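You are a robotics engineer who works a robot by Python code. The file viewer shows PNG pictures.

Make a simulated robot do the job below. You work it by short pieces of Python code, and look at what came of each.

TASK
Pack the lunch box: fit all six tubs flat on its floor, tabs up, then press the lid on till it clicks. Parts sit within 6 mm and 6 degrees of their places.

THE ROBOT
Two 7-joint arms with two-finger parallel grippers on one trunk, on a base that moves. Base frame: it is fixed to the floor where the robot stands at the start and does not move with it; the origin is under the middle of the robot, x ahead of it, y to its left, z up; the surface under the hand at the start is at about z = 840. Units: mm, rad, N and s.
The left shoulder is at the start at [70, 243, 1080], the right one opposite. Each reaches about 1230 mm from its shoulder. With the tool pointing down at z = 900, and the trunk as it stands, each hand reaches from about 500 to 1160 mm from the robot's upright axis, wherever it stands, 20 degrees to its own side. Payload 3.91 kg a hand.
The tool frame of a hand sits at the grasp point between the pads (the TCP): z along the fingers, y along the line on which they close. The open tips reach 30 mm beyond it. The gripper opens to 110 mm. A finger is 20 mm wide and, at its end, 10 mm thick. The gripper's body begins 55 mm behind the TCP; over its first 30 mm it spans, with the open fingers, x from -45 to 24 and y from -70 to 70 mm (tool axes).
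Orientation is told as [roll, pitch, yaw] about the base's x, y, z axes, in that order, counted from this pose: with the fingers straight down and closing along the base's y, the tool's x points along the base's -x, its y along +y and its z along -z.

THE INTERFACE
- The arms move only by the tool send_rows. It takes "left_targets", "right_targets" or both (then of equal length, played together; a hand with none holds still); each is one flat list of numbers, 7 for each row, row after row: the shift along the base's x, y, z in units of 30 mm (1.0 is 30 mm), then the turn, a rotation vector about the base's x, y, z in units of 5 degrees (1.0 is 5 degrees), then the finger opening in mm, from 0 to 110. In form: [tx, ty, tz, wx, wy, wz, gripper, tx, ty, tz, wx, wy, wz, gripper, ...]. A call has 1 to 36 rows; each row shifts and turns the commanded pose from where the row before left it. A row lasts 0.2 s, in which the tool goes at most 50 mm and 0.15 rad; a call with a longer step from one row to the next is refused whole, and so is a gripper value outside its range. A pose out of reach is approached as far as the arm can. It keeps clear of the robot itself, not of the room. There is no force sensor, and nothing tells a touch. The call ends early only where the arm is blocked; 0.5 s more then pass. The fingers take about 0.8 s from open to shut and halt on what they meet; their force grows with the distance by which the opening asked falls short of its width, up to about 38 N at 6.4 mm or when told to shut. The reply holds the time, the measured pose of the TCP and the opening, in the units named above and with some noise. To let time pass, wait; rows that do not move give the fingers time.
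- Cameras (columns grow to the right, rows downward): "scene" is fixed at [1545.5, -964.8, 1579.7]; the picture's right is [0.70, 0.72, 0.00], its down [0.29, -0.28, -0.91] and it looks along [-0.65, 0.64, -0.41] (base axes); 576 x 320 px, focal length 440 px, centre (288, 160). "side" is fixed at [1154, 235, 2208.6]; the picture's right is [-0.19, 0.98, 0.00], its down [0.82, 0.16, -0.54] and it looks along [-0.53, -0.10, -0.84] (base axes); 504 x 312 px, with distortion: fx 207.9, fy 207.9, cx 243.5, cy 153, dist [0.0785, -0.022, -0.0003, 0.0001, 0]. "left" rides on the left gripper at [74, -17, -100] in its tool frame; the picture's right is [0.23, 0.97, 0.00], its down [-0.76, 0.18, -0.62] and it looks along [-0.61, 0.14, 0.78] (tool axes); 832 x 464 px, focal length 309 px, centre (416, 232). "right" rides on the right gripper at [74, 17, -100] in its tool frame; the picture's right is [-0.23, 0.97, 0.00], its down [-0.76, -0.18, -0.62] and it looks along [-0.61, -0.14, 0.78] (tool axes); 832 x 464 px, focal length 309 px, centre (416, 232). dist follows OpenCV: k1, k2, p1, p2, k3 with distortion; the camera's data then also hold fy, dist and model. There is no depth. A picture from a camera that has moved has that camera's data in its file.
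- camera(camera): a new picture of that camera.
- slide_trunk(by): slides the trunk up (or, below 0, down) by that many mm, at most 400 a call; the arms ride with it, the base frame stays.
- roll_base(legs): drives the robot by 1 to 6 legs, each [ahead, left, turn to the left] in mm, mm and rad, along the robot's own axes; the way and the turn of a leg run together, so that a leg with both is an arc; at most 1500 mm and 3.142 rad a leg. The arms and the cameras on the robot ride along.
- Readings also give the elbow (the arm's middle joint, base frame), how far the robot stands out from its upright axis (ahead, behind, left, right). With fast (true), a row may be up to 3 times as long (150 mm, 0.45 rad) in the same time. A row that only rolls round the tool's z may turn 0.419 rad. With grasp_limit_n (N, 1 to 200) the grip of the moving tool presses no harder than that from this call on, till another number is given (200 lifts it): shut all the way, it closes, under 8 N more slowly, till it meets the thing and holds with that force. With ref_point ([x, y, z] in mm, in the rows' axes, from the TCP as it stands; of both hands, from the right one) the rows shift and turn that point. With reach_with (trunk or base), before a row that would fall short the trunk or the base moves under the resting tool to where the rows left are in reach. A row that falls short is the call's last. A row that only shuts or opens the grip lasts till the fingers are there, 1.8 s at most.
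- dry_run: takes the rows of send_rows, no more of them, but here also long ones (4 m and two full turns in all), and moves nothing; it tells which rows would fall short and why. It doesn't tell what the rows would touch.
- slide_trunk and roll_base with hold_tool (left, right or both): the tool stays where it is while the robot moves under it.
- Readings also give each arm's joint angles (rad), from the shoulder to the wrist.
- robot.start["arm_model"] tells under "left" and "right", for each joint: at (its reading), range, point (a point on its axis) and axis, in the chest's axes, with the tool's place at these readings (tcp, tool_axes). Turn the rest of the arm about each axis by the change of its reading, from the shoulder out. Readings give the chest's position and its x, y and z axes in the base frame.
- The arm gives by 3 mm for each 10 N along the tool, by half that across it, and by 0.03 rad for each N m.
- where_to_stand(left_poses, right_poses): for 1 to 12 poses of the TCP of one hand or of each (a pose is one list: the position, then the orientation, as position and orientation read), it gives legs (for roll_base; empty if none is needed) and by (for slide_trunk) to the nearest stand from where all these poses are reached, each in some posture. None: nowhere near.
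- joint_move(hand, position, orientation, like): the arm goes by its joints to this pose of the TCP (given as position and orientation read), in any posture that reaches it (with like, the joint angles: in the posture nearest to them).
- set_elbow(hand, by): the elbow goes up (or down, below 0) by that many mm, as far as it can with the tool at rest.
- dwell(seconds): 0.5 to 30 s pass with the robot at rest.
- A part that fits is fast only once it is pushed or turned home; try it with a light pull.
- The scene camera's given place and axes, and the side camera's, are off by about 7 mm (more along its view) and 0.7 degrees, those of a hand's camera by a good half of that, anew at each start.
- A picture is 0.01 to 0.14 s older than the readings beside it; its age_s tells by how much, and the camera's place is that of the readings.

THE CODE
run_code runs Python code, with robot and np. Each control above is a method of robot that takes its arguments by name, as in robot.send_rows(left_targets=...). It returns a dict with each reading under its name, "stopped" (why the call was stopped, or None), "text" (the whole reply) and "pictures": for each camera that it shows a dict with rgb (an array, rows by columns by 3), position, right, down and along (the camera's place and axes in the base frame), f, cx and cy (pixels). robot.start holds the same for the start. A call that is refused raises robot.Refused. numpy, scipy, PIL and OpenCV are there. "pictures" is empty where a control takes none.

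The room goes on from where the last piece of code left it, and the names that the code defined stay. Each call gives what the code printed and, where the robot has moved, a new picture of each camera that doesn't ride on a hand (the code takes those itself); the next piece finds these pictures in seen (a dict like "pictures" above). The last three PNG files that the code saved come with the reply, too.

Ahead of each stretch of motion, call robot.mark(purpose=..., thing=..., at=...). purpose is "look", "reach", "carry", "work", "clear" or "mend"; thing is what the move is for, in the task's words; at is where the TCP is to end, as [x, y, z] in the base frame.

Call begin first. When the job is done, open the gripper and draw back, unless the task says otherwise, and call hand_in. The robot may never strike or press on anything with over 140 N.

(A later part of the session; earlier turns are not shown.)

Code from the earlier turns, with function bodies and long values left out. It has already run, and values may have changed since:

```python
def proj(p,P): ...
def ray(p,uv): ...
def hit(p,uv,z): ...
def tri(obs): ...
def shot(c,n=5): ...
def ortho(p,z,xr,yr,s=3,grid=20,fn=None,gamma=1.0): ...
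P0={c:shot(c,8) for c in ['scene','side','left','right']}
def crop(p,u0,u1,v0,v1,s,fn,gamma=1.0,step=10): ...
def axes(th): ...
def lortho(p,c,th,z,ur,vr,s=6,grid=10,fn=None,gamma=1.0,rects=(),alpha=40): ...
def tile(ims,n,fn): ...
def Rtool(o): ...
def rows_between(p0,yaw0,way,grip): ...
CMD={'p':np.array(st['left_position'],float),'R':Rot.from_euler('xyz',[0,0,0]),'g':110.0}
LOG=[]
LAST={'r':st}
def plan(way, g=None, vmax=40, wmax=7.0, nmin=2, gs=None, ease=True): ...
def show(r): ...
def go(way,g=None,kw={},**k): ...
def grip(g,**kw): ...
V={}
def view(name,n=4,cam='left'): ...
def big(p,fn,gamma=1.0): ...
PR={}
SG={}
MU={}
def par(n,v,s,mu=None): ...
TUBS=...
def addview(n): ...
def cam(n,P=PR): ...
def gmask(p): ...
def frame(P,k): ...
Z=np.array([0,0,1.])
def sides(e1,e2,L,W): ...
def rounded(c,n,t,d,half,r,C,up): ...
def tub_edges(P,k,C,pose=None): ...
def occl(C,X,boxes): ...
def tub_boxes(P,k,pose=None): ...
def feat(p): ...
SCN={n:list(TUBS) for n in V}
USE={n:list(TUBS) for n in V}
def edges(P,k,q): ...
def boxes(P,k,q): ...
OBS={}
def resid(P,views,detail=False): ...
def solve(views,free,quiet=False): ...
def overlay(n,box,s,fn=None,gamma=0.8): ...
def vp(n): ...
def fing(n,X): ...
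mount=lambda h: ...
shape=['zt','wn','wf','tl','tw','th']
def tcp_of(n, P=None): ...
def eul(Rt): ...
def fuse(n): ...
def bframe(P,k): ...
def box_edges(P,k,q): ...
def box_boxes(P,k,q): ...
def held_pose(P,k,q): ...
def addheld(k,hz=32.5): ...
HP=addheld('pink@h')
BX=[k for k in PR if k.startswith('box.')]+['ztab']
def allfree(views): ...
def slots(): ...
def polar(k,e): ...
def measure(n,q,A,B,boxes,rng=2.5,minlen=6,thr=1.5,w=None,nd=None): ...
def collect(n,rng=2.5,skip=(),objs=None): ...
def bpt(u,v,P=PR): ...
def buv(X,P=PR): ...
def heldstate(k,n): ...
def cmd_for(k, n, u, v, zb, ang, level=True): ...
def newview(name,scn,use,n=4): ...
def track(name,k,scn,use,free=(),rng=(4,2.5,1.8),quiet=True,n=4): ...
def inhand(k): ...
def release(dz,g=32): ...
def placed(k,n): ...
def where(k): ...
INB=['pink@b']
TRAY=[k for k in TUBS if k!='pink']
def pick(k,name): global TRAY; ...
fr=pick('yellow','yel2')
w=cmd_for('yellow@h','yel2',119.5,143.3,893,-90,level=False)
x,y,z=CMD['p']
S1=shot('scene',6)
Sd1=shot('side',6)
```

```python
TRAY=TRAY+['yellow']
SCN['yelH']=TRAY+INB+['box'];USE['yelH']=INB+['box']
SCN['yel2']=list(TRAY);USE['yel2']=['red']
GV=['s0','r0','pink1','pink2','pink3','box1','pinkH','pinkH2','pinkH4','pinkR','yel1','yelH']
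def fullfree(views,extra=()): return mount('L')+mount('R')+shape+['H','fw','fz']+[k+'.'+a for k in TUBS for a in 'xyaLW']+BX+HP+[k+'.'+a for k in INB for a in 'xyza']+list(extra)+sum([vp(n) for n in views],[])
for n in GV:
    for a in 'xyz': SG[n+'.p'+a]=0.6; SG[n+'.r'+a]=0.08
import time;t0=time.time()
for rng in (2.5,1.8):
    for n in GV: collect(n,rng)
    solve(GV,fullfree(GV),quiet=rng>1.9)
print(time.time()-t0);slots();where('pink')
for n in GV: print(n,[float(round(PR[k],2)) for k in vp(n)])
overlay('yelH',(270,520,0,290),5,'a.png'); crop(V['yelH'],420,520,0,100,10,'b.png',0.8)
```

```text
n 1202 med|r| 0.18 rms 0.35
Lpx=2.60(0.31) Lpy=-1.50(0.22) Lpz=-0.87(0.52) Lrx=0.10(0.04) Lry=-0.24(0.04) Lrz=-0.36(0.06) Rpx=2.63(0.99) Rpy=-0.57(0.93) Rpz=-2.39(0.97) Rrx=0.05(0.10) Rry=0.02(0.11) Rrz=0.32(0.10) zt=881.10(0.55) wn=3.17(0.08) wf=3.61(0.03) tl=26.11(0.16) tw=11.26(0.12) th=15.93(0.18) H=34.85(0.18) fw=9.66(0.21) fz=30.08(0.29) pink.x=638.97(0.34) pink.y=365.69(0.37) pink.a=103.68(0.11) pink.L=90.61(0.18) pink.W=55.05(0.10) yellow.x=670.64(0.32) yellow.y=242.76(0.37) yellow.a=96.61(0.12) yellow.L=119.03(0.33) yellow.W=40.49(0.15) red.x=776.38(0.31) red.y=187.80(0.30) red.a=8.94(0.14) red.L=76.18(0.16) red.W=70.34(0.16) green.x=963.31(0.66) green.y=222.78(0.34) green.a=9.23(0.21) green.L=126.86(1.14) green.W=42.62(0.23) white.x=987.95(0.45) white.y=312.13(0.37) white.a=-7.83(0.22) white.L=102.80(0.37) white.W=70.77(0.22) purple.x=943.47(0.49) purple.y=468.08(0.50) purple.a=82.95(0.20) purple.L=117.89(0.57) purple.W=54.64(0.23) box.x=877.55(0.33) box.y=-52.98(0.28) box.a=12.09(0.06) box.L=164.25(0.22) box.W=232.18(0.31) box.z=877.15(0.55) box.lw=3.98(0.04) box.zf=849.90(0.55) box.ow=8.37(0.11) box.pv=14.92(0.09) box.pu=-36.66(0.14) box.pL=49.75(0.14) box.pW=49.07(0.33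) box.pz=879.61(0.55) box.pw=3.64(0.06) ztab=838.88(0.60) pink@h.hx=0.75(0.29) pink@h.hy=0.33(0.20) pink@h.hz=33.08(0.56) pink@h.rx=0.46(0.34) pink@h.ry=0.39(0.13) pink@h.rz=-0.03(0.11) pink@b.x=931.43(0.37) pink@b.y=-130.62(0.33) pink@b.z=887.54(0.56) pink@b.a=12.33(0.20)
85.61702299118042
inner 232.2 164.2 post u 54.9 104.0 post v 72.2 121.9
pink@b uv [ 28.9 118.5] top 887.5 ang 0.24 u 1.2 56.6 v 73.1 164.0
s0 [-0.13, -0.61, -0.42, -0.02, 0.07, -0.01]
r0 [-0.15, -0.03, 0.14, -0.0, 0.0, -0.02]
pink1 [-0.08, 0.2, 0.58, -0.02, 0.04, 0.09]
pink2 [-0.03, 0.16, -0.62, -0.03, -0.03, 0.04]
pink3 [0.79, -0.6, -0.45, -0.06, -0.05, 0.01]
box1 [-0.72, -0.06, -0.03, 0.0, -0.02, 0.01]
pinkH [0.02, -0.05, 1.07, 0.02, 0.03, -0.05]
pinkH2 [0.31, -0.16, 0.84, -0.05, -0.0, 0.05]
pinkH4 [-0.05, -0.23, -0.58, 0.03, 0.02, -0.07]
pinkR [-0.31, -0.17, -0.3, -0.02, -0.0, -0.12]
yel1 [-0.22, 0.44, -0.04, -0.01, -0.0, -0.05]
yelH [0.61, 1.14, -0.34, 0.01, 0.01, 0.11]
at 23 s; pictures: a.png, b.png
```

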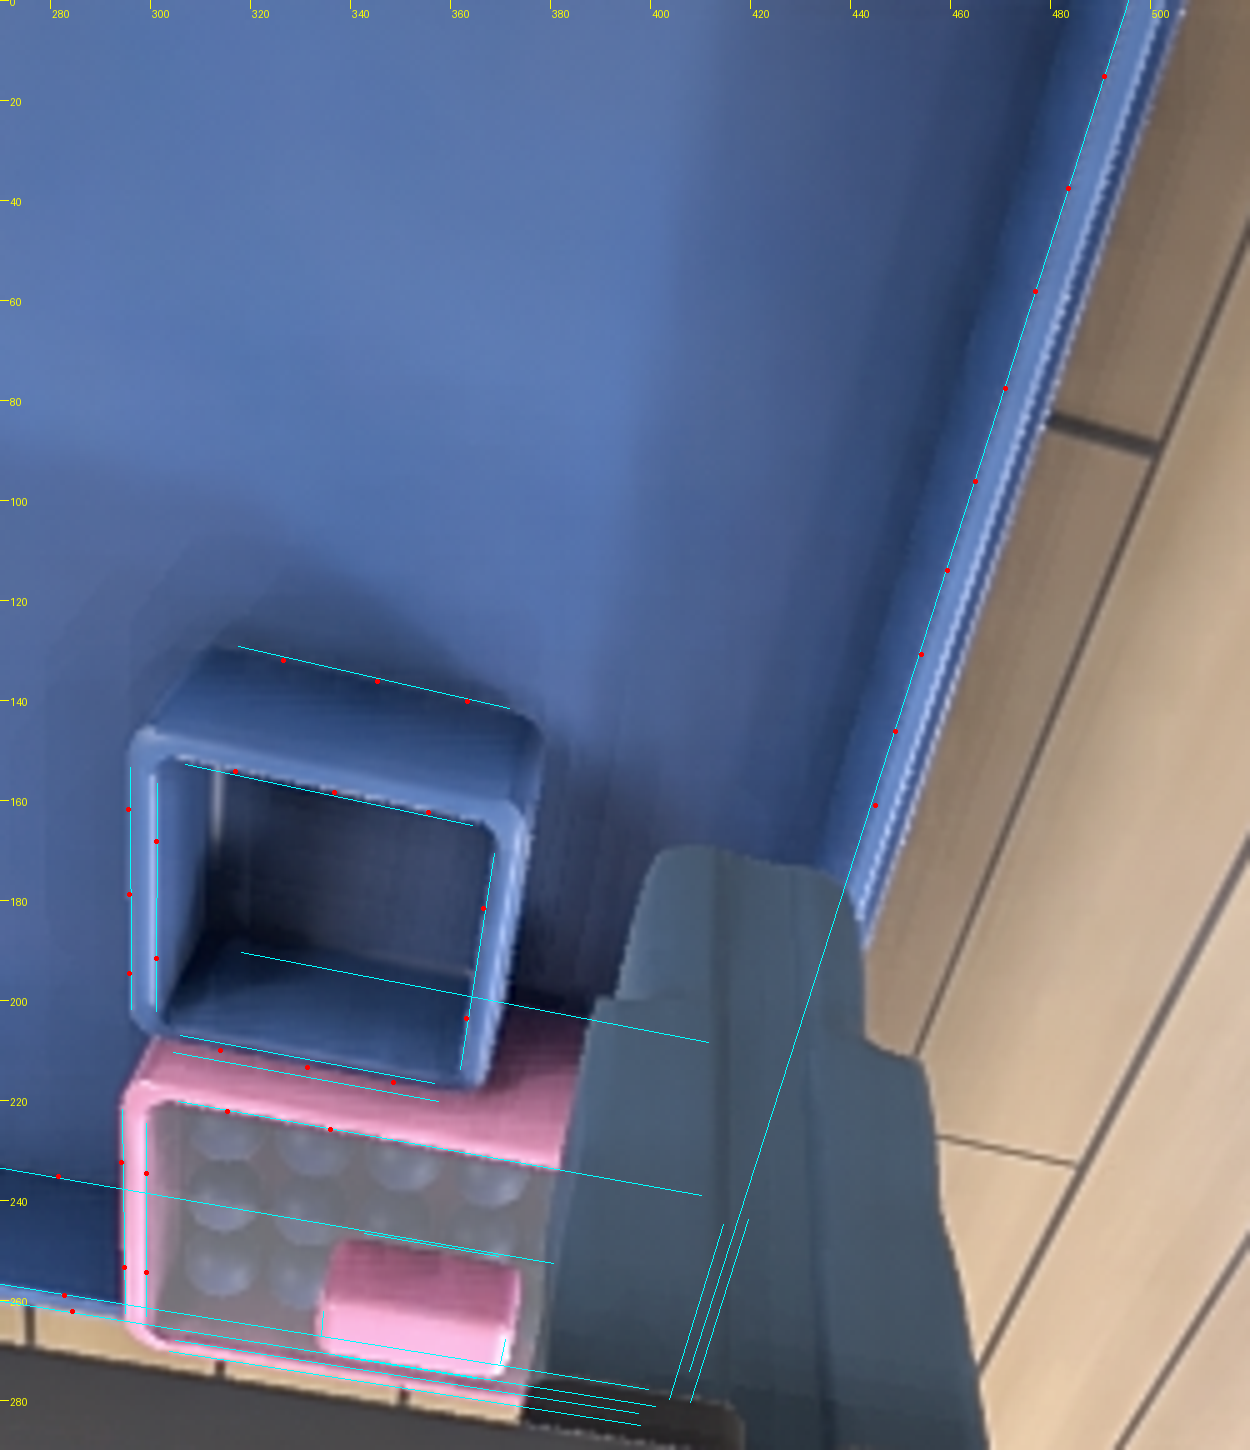

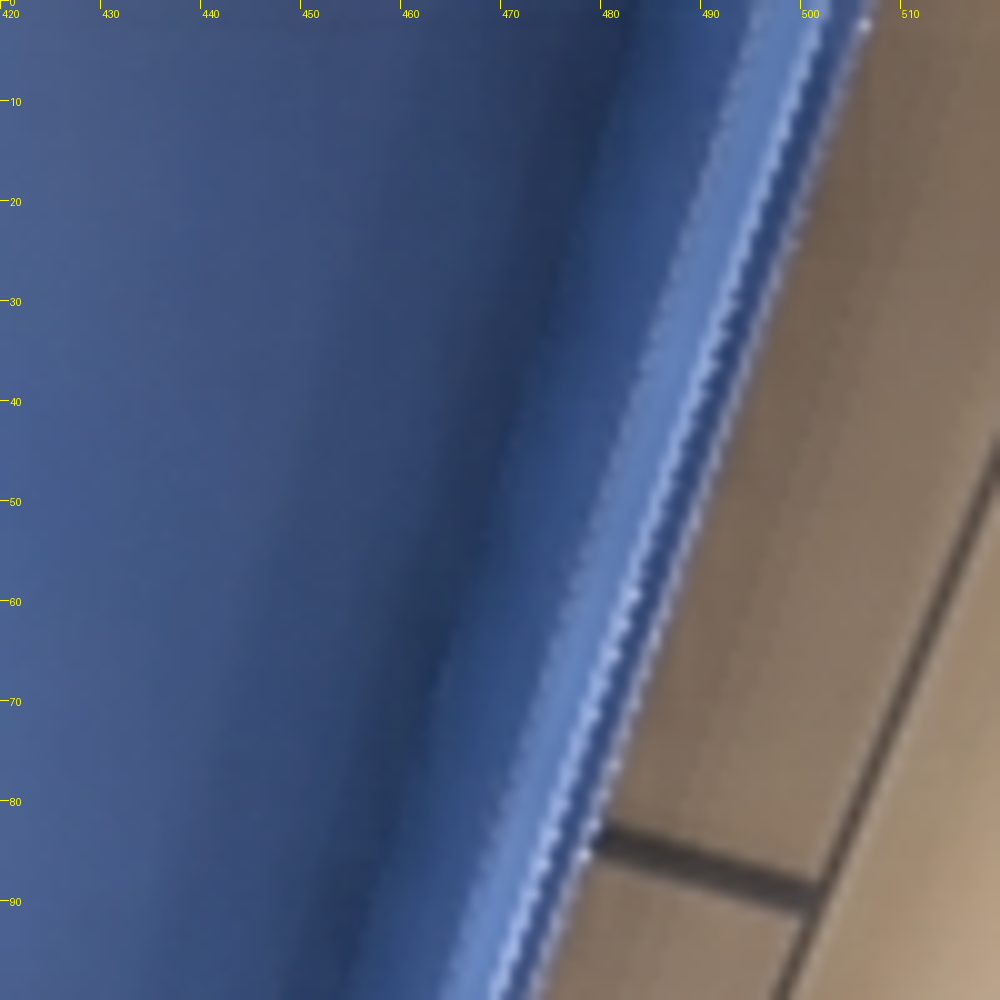

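```python
PR['box.pW']=47.3;PR['box.pu']=-35.75
OBS['yelH']=[o for o in OBS['yelH'] if not(o[0]=='box' and o[1] in('pin3','pout3'))]
solve(['box1','pinkH','pinkH2','pinkH4','pinkR','yelH','r0'],['box.pW','box.pu']);slots()
robot.mark(purpose='mend',thing='yellow tub',at=[671,243,913])
x,y,z=CMD['p']
r=go([[x-40,y+45,975,-79],[690,220,970,-83],[671,243,948,-83.3]],g=32)
for a in 'xya': MU['yellow.'+a]=PR['yellow.'+a]
track('yel3',None,TRAY,['yellow','red'],free=['yellow.'+a for a in 'xya'],rng=(7,4,2.5,1.8))
overlay('yel3',(320,560,0,300),4,'b.png');big(V['yel3'],'a.png')
```

```text
n 857 med|r| 0.17 rms 0.33
box.pW=48.29(0.25) box.pu=-36.27(0.12)
inner 232.2 164.2 post u 55.7 104.0 post v 72.2 121.9
t 26.2 pos [669.7, 240.8, 951.1] ori [ -0.34  -0.11 -83.19] gap 31.9 stop None | cmd [671. 243. 948.] [  0.    0.  -83.3] | q [1.504, 0.962, -1.349, 2.075, 1.613, -1.731, -0.34] elb [409.0, 667.2, 1067.0] chest [11.7, -0.3, 1079.8]
yel3 mount [  74.13  -17.52 -100.85] [-0.6067  0.1414  0.7823]
fit n 51 med 0.43 rms 0.62 dv [0.67, 0.97, -0.21, -0.04, -0.08, 0.01] {'yellow.x': 670.58, 'yellow.y': 241.02, 'yellow.a': 100.73}
tcp [670.  241.8 951.3] minus cmd [-1.  -1.2  3.3] [ -0.29  -0.14 -83.22]
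at 26 s; pictures: scene, side, b.png, a.png
```

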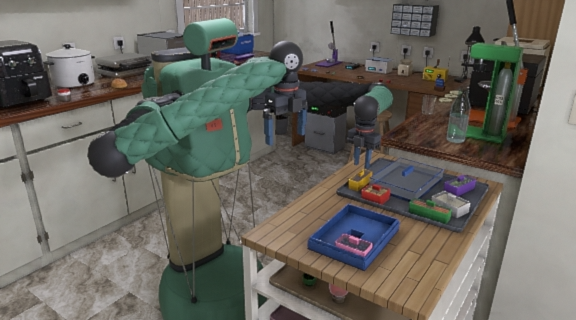

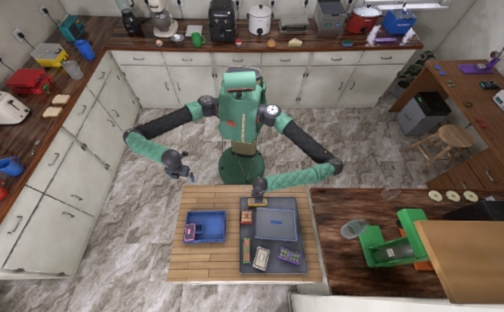

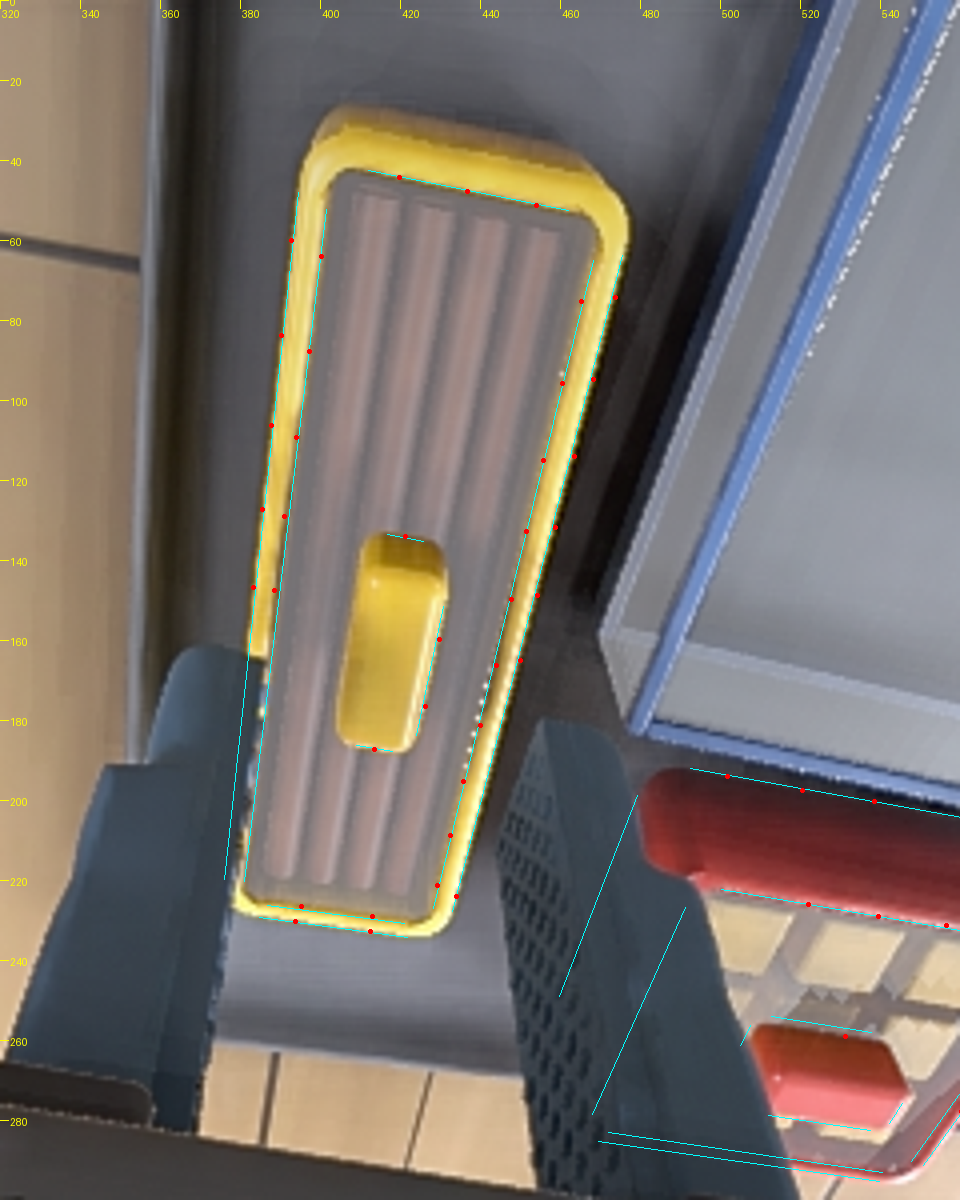

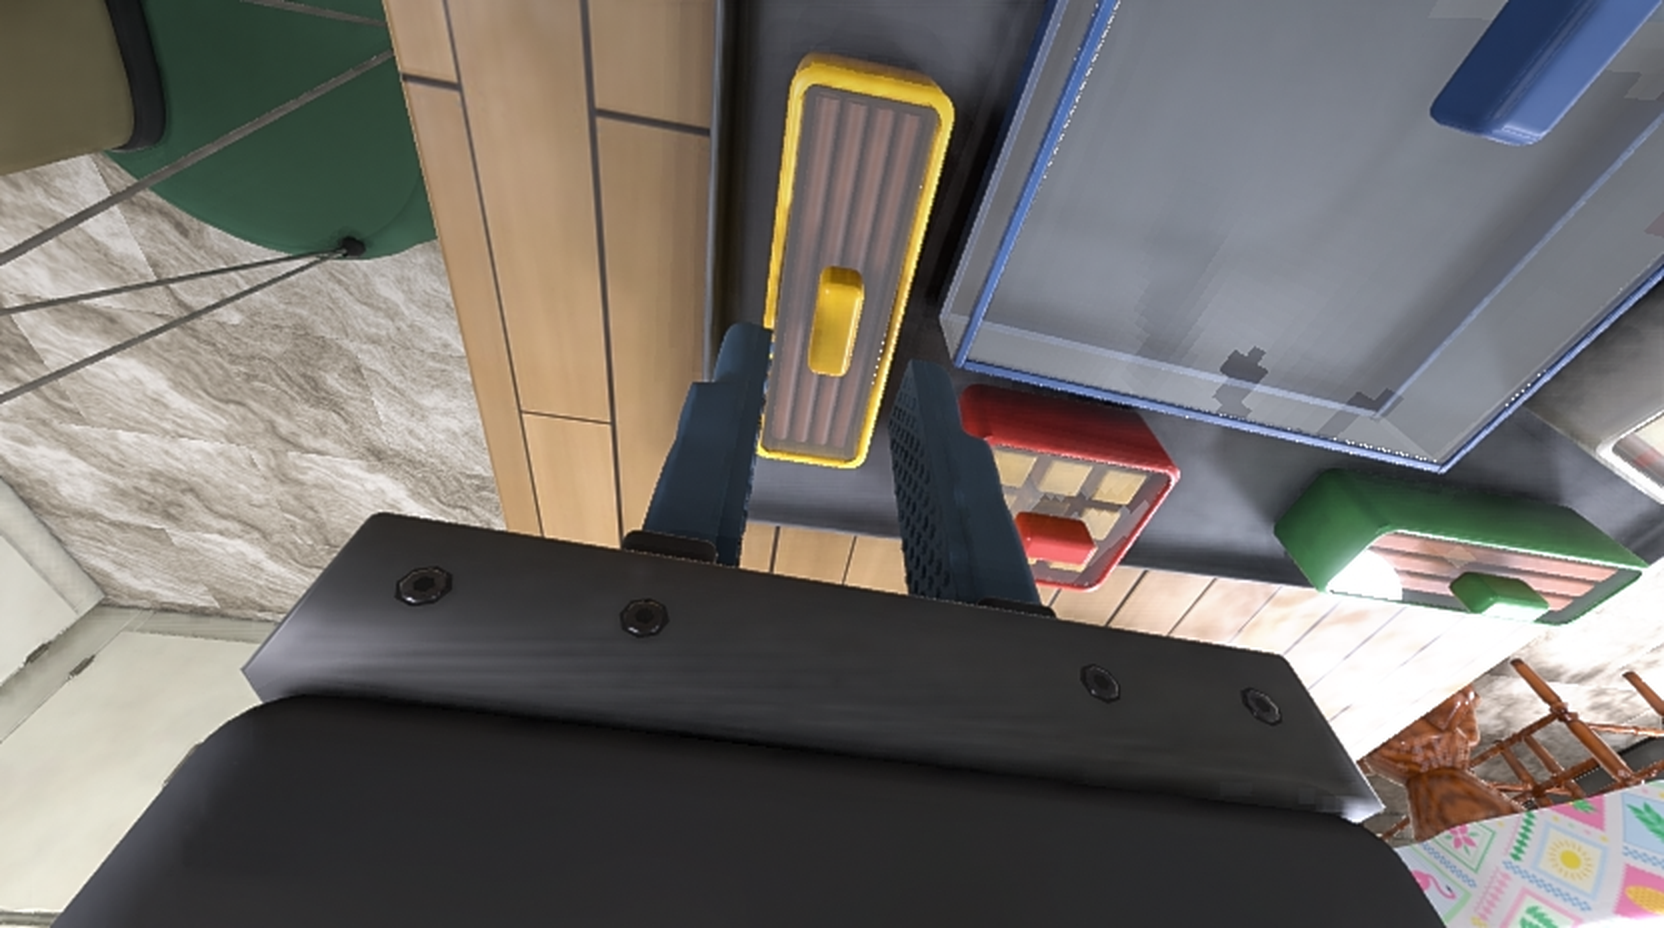

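```python
r=go([[670.9,241.8,910.3,-79.3]],g=32,vmax=20)
track('yel4',None,TRAY,['yellow','red'],free=['yellow.'+a for a in 'xya'])
fr=pick('yellow','yel5')
w=cmd_for('yellow@h','yel5',119.5,143.1,893,-90,level=False); w[1]+=0.3;w[2]-=0.3;w[0]-=0.8;print(np.round(w,2))
robot.mark(purpose='carry',thing='yellow tub',at=[w[0],w[1],921])
x,y,z=CMD['p']
r=go([[x+1,y-1,962,-79.3]],vmax=18)
p=view('tmp');big(p,'a.png');del V['tmp']
```

```text
t 27.0 pos [669.6, 239.9, 914.2] ori [ 6.000e-02  2.900e-01 -7.953e+01] gap 31.9 stop None | cmd [670.9 241.8 910.3] [  0.    0.  -79.3] | q [1.45, 0.967, -1.375, 2.086, 1.548, -1.686, -0.278] elb [402.3, 670.0, 1055.8] chest [10.6, -0.3, 1085.9]
yel4 mount [  73.8   -18.99 -100.55] [-0.608   0.1416  0.7813]
fit n 39 med 0.21 rms 0.45 dv [0.67, 0.41, -0.43, -0.12, -0.04, 0.02] {'yellow.x': 670.28, 'yellow.y': 239.96, 'yellow.a': 100.72}
tcp [669.2 240.  914.1] minus cmd [-1.7 -1.8  3.8] [ 3.00e-02  1.40e-01 -7.95e+01]
t 27.8 pos [669.2, 239.7, 914.5] ori [-6.000e-02  1.700e-01 -7.953e+01] gap 11.0 stop None | cmd [670.9 241.8 910.3] [  0.    0.  -79.3] | q [1.45, 0.965, -1.375, 2.086, 1.552, -1.686, -0.276] elb [402.7, 668.2, 1054.6] chest [10.3, -0.5, 1085.8]
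yel5 mount [  73.39  -18.11 -100.26] [-0.6085  0.1414  0.7809]
{'yellow@h.hx': 0.31, 'yellow@h.hy': 0.23, 'yellow@h.hz': 32.4, 'yellow@h.rx': -0.24, 'yellow@h.ry': 0.37, 'yellow@h.rz': -0.1}
yellow@h yel5 bottom centre uv [446.23 -60.72] z 847.4 top z 882.3 ang -91.48 lean(u,v) deg [-0.49 -0.12] u 386.2 506.3 v -82.5 -38.9
[937.84 -34.7  955.58 -77.82   0.     0.  ]
t 29.1 pos [670.6, 238.5, 963.9] ori [ 6.000e-02  1.700e-01 -7.953e+01] gap 11.0 stop None | cmd [671.9 240.8 962. ] [  0.    0.  -79.3] | q [1.515, 0.953, -1.332, 2.07, 1.627, -1.756, -0.271] elb [411.7, 666.3, 1065.8] chest [10.7, 0.2, 1075.8]
tmp mount [  74.57  -16.58 -101.29] [-0.6079  0.139   0.7816]
at 29 s; pictures: scene, side, a.png
```

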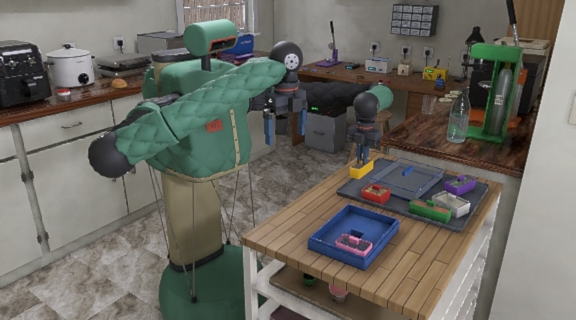

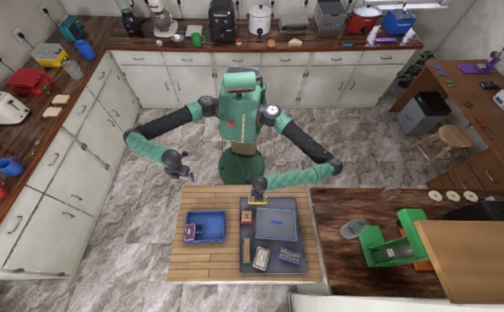

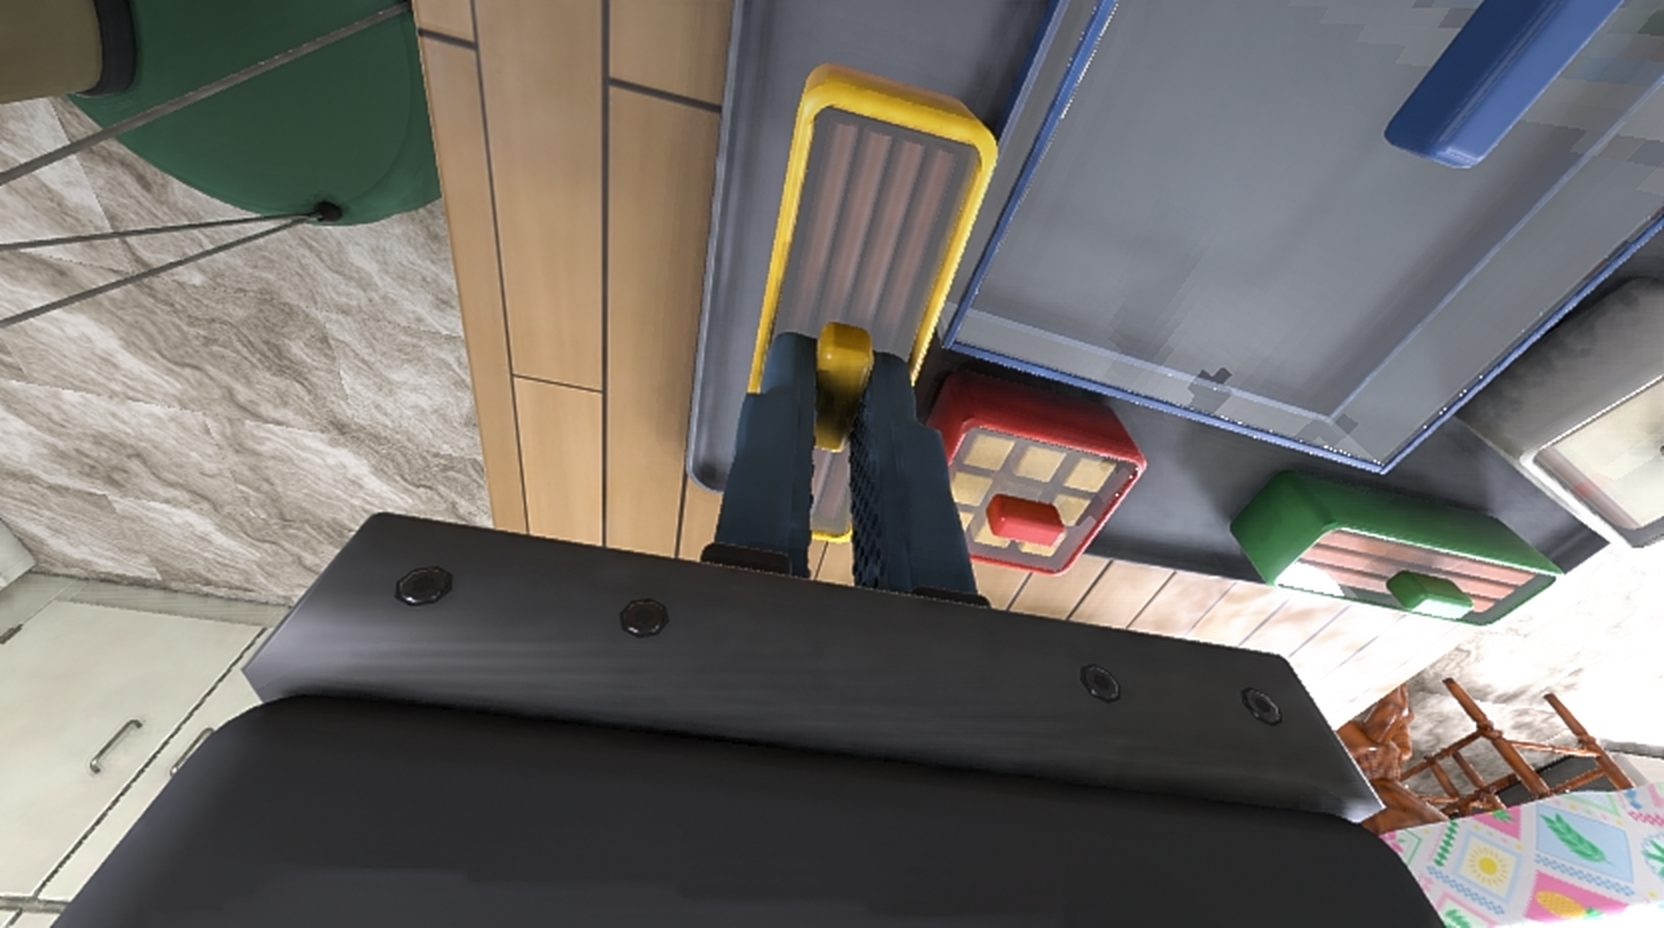

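```python
x,y,z=CMD['p']
w=[937.4,-35.3,957.3,-77.8]
r=go([[x+25,y-35,990,-79],[w[0]-25,w[1]+30,985,w[3]],w],vmax=35)
def excl(n,lst): OBS[n]=[o for o in OBS[n] if (o[0],o[1]) not in lst]
EX={}
_collect=collect
def collect(n,rng=2.5,skip=(),objs=None):
    _collect(n,rng,skip,objs)
    if any(k.endswith('@b') for k in SCN[n]): excl(n,[('box','pin3'),('box','pout3')])
    excl(n,EX.get(n,[]))
track('yelH1','yellow@h',TRAY+INB+['yellow@h','box'],INB+['yellow@h','box'],free=inhand('yellow@h'))
overlay('yelH1',(270,530,0,300),5,'a.png')
```

```text
t 32.7 pos [936.4, -38.2, 958.9] ori [  0.     0.23 -77.92] gap 11.0 stop None | cmd [937.4 -35.3 957.3] [  0.    0.  -77.8] | q [1.578, 0.251, -1.415, 1.197, 1.51, -1.716, -0.421] elb [600.7, 339.1, 1089.4] chest [12.6, -1.4, 1078.0]
yelH1 mount [  73.43  -16.28 -100.51] [-0.6061  0.1415  0.7827]
fit n 107 med 0.16 rms 0.26 dv [-0.09, 2.08, 0.73, 0.0, -0.03, -0.02] {'yellow@h.hx': 0.26, 'yellow@h.hy': 0.32, 'yellow@h.hz': 32.61, 'yellow@h.rx': -0.34, 'yellow@h.ry': 0.39, 'yellow@h.rz': -0.11}
tcp [936.6 -36.3 959.8] minus cmd [-0.8 -1.   2.5] [ 2.000e-02  2.800e-01 -7.799e+01]
yellow@h yelH1 bottom centre uv [120.88 143.97] z 892.4 top z 927.2 ang -89.96 lean(u,v) deg [-0.67 -0.37] u 61.4 180.4 v 123.7 164.3
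at 33 s; pictures: scene, side, a.png
```

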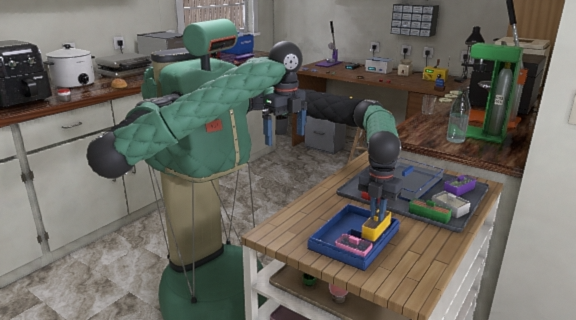

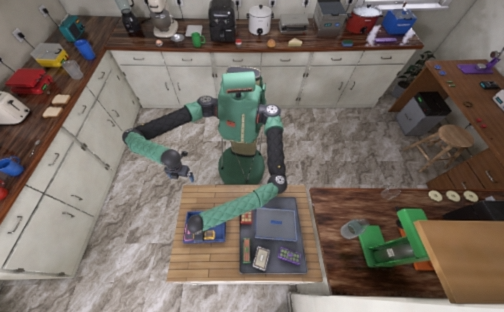

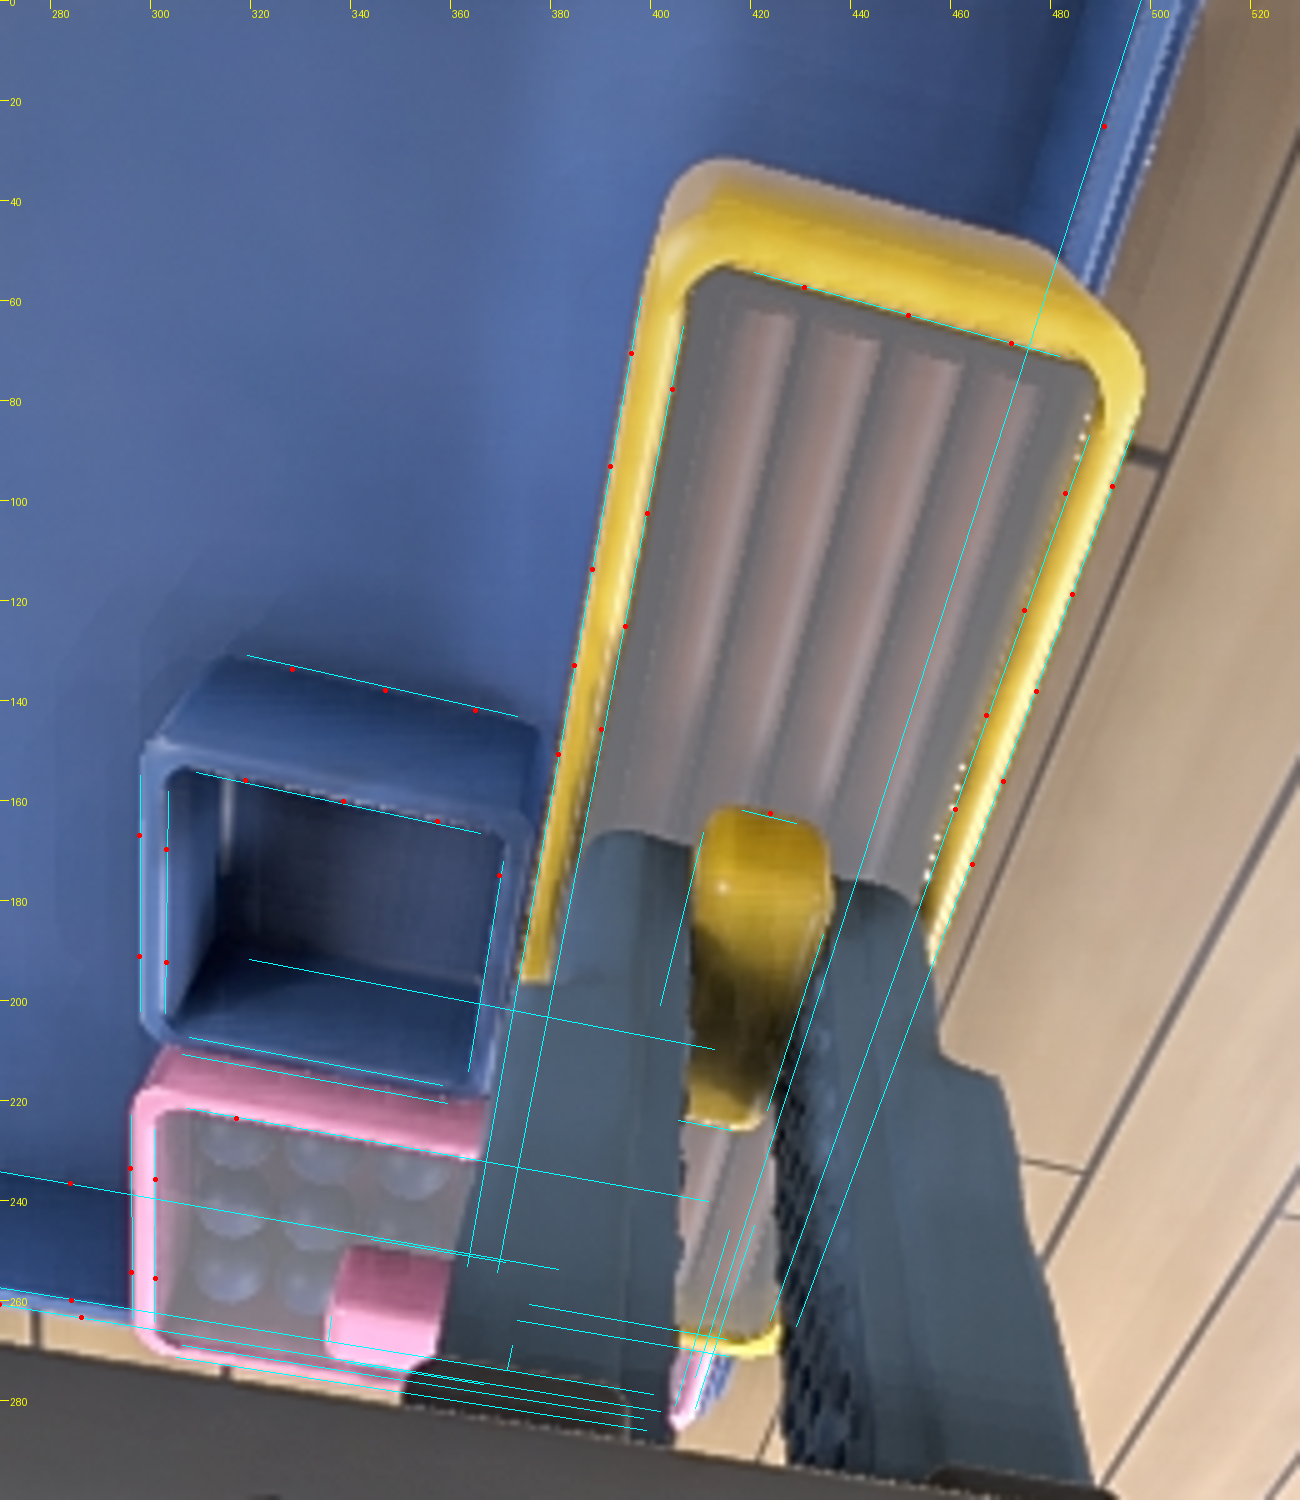

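```python
def tighten(k,n):
    PR[k+'.rx']=MU[k+'.rx']=0.0;SG[k+'.rx']=0.1
    solve([n],vp(n)+[k+'.'+a for a in ['hx','hy','hz','rx','ry','rz']],quiet=True)
tighten('yellow@h','yelH1')
w1=cmd_for('yellow@h','yelH1',119.3,143.0,884,-90)
w2=cmd_for('yellow@h','yelH1',119.3,143.0,871,-90);print(np.round(w1,2),np.round(w2,2))
r=go([w1,w2],vmax=6)
track('yelH2','yellow@h',TRAY+INB+['yellow@h','box'],INB+['yellow@h','box'],free=inhand('yellow@h'))
overlay('yelH2',(270,530,0,300),4,'a.png')
```

```text
yellow@h yelH1 bottom centre uv [120.91 143.77] z 892.4 top z 927.3 ang -89.96 lean(u,v) deg [-0.69 -0.03] u 61.4 180.4 v 123.5 164.1
yellow@h yelH1 bottom centre uv [120.91 143.77] z 892.4 top z 927.3 ang -89.96 lean(u,v) deg [-0.69 -0.03] u 61.4 180.4 v 123.5 164.1
[ 9.3685e+02 -3.6240e+01  9.4887e+02 -7.7840e+01 -3.0000e-02 -6.9000e-01] [ 9.3685e+02 -3.6240e+01  9.3587e+02 -7.7840e+01 -3.0000e-02 -6.9000e-01]
t 34.1 pos [935.0, -37.6, 937.8] ori [ -0.23  -0.46 -78.04] gap 11.0 stop None | cmd [936.9 -36.2 935.9] [-3.000e-02 -6.900e-01 -7.784e+01] | q [1.552, 0.258, -1.415, 1.208, 1.497, -1.693, -0.419] elb [601.5, 343.7, 1076.3] chest [12.6, -1.4, 1078.0]
yelH2 mount [  73.94  -15.95 -101.13] [-0.6059  0.1436  0.7825]
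fit n 101 med 0.18 rms 0.3 dv [-0.02, 1.1, -0.21, 0.04, -0.05, 0.09] {'yellow@h.hx': 0.39, 'yellow@h.hy': 0.46, 'yellow@h.hz': 32.45, 'yellow@h.rx': -0.01, 'yellow@h.ry': 0.5, 'yellow@h.rz': -0.1}
tcp [935.5 -36.3 938.1] minus cmd [-1.3 -0.1  2.2] [ -0.15  -0.38 -77.94]
yellow@h yelH2 bottom centre uv [120.48 142.61] z 870.8 top z 905.6 ang -89.93 lean(u,v) deg [-0.12  0.13] u 60.9 180.0 v 122.3 162.9
at 34 s; pictures: scene, side, a.png
```

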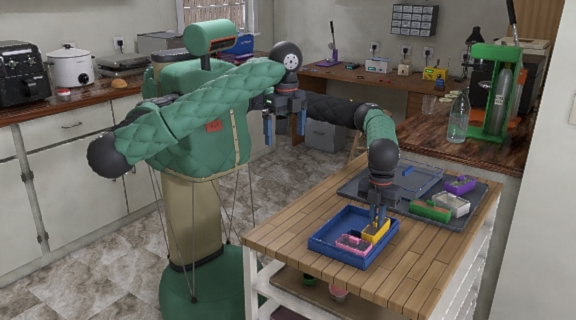

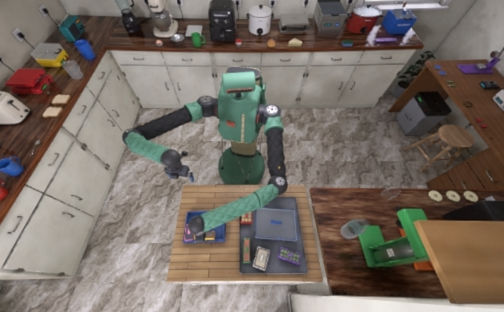

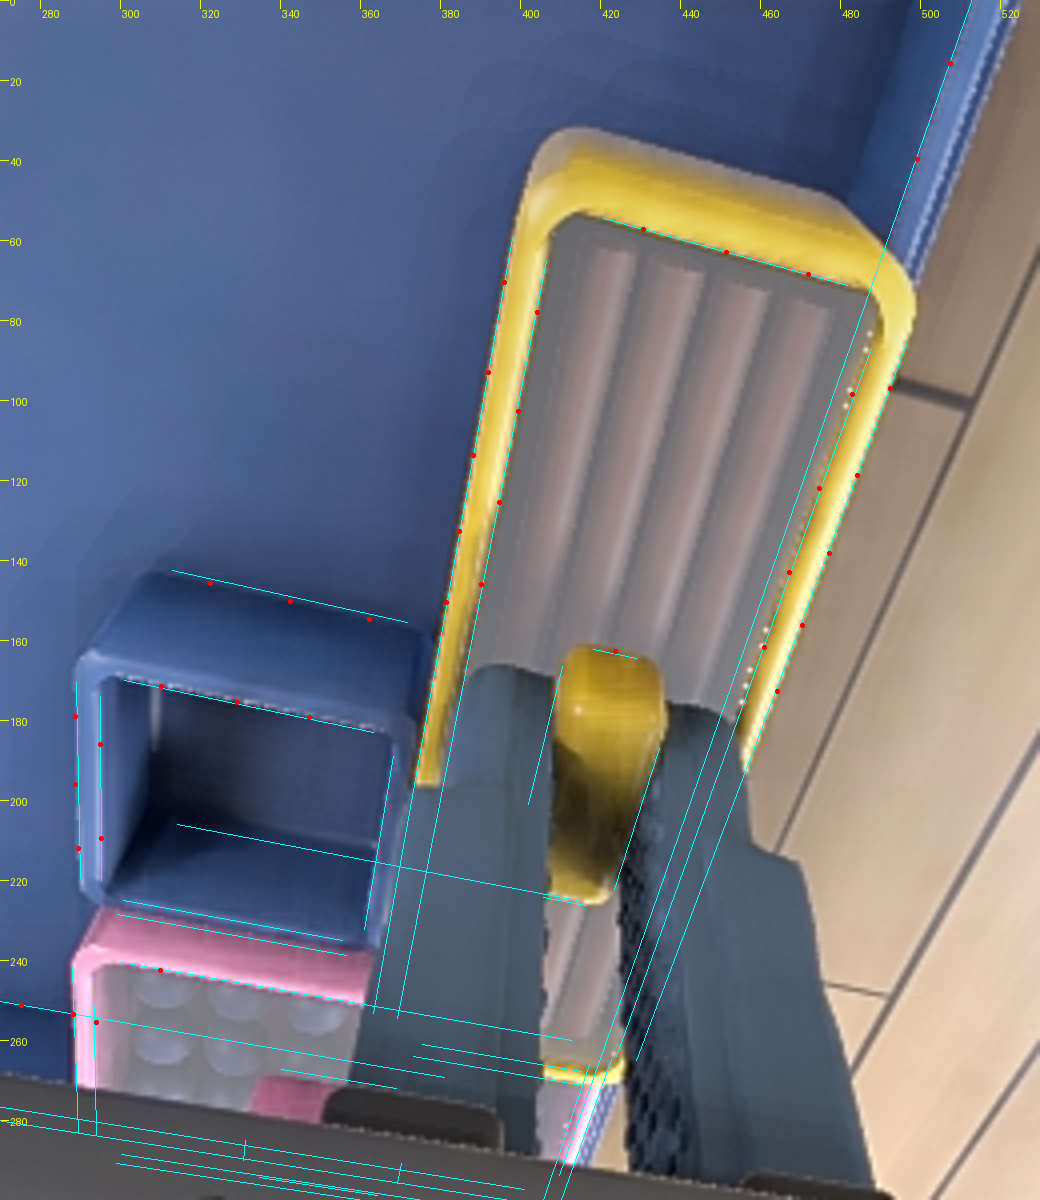

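```python
w1=cmd_for('yellow@h','yelH2',115.4,143.5,857,-90,level=False)
w2=cmd_for('yellow@h','yelH2',115.4,143.5,851.3,-90,level=False);print(np.round(w1,2),np.round(w2,2))
r=go([w1,w2],vmax=9)
track('yelH3','yellow@h',TRAY+INB+['yellow@h','box'],INB+['yellow@h','box'],free=inhand('yellow@h'))
overlay('yelH3',(250,550,0,300),4,'a.png')
```

```text
yellow@h yelH2 bottom centre uv [120.48 142.61] z 870.8 top z 905.6 ang -89.93 lean(u,v) deg [-0.12  0.13] u 60.9 180.0 v 122.3 162.9
yellow@h yelH2 bottom centre uv [120.48 142.61] z 870.8 top z 905.6 ang -89.93 lean(u,v) deg [-0.12  0.13] u 60.9 180.0 v 122.3 162.9
[ 9.3879e+02 -4.1020e+01  9.2209e+02 -7.7910e+01 -3.0000e-02 -6.9000e-01] [ 9.3879e+02 -4.1020e+01  9.1639e+02 -7.7910e+01 -3.0000e-02 -6.9000e-01]
t 35.0 pos [937.4, -42.7, 920.8] ori [ -0.23  -0.29 -77.98] gap 11.0 stop None | cmd [938.8 -41.  916.4] [-3.000e-02 -6.900e-01 -7.791e+01] | q [1.534, 0.25, -1.419, 1.197, 1.482, -1.679, -0.422] elb [605.6, 338.1, 1066.3] chest [12.1, -1.6, 1078.1]
yelH3 mount [  74.21  -17.11 -100.6 ] [-0.6044  0.1435  0.7838]
fit n 112 med 0.17 rms 0.34 dv [0.26, 1.89, -0.17, -0.07, -0.09, 0.01] {'yellow@h.hx': 0.14, 'yellow@h.hy': 0.39, 'yellow@h.hz': 32.53, 'yellow@h.rx': -0.02, 'yellow@h.ry': 0.55, 'yellow@h.rz': -0.12}
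tcp [937.6 -40.5 920.8] minus cmd [-1.2  0.5  4.4] [ -0.14  -0.26 -77.96]
yellow@h yelH3 bottom centre uv [115.86 143.69] z 853.4 top z 888.3 ang -89.92 lean(u,v) deg [-0.29  0.12] u 56.3 175.4 v 123.4 164.0
at 35 s; pictures: scene, side, a.png
```

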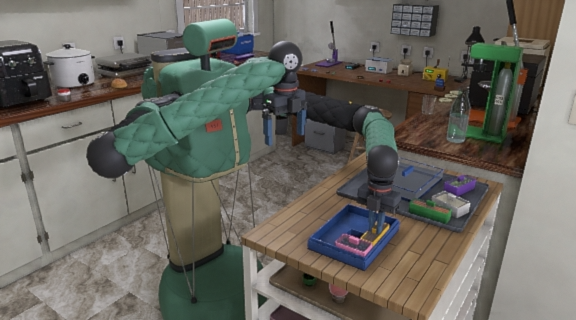

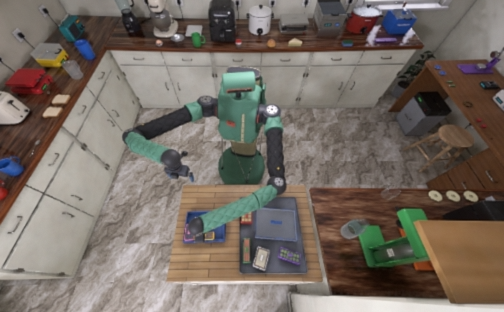

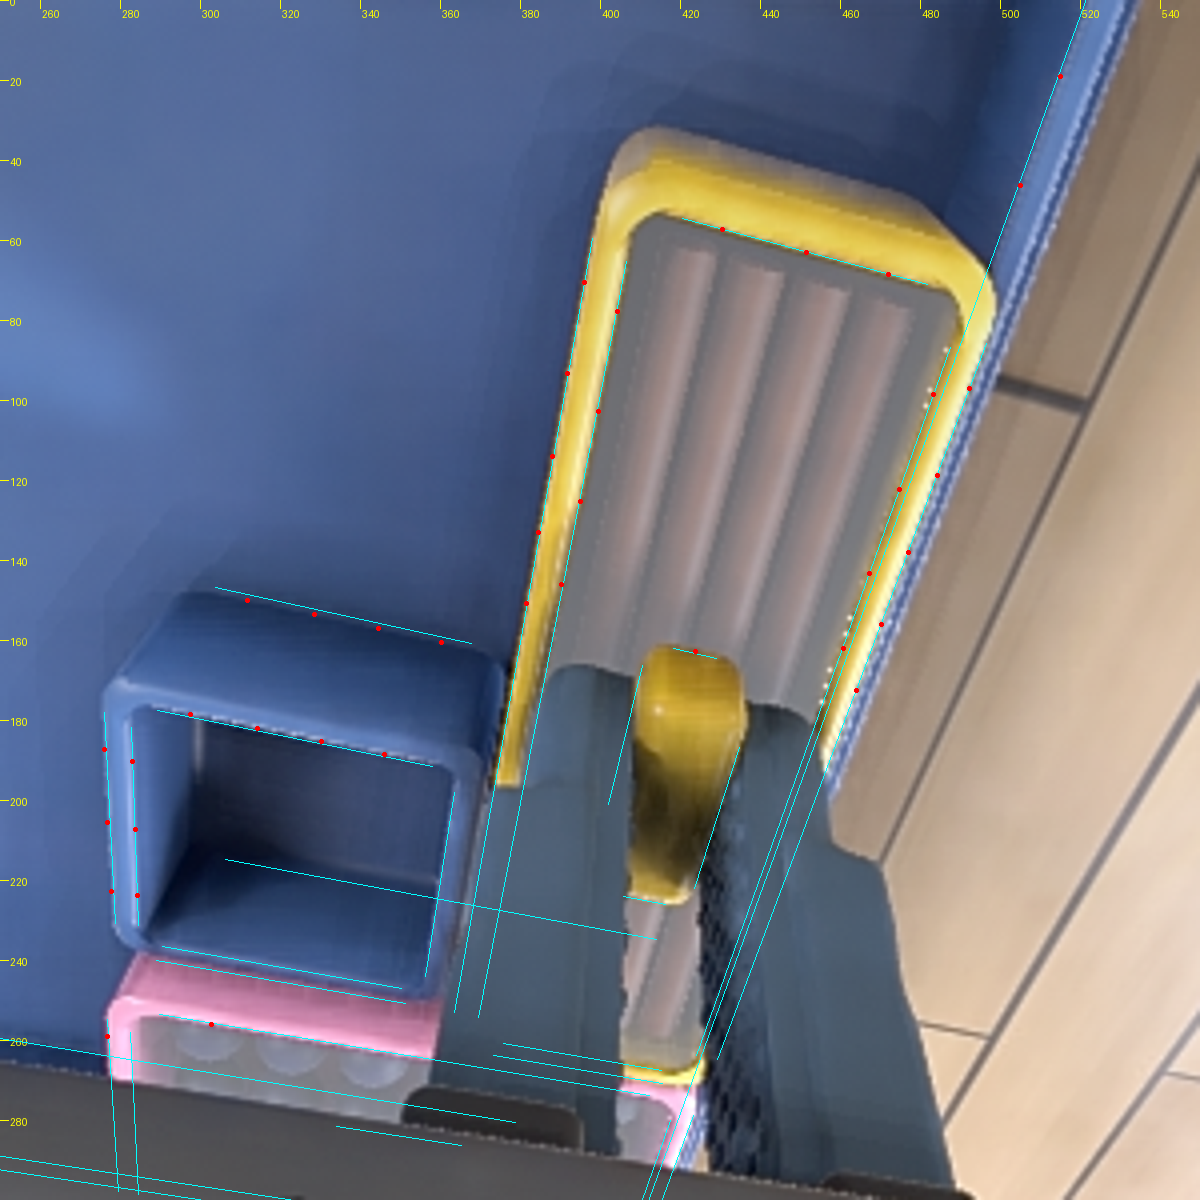

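```python
robot.mark(purpose='clear',thing='yellow tub',at=[938,-40,975])
fr=placed('yellow','yelH3')
release(1.5)
INB.append('yellow@b')
track('yelR',None,TRAY+INB+['box'],INB+['box'],free=fr); where('yellow')
overlay('yelR',(250,550,0,300),3,'a.png')
s0=cam('s0')
print('bottle foot',tri([(P0['scene'],np.array([457,138.])),(s0,np.array([762,188.]))]))
for z in (900,930): print(z,'counter edge',hit(s0,(585,210),z).round(),hit(s0,(690,10),z).round(),'scene',hit(P0['scene'],(385,138),z).round(),hit(P0['scene'],(520,172),z).round(),'foot',hit(P0['scene'],(457,138),z).round(),hit(s0,(762,188),z).round())
crop(P0['scene'],370,576,20,220,5,'b.png')
```

```text
t 35.7 pos [937.8, -42.6, 920.3] ori [-6.000e-02 -5.700e-01 -7.798e+01] gap 31.9 stop None | cmd [938.8 -41.  917.9] [-3.000e-02 -6.900e-01 -7.791e+01] | q [1.534, 0.25, -1.419, 1.197, 1.48, -1.676, -0.421] elb [605.1, 341.9, 1064.0] chest [12.3, -1.4, 1078.0]
yelR mount [  74.61  -17.23 -101.63] [-0.6063  0.1418  0.7825]
fit n 122 med 0.13 rms 0.29 dv [0.07, 2.68, -0.56, -0.06, -0.14, 0.16] {'yellow@b.x': 938.11, 'yellow@b.y': -39.78, 'yellow@b.z': 887.7, 'yellow@b.a': -77.57}
tcp [937.6 -39.6 920.5] minus cmd [-1.2  1.4  2.6] [ 3.000e-02 -6.200e-01 -7.782e+01]
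yellow@b uv [116.3 144.1] top 887.7 ang -89.66 u 56.7 175.9 v 123.5 164.7
bottle foot (array([773.87421425, 819.89028976, 885.54394329]), [array([ 0.11, -0.09]), array([-0.41, -0.5 ])])
900 counter edge [842. 629. 900.] [655. 601. 900.] scene [575. 560. 900.] [1107.  622.  900.] foot [790. 781. 900.] [770. 801. 900.]
930 counter edge [827. 605. 930.] [658. 580. 930.] scene [618. 493. 930.] [1126.  552.  930.] foot [824. 704. 930.] [762. 759. 930.]
at 36 s; pictures: scene, side, a.png, b.png
```

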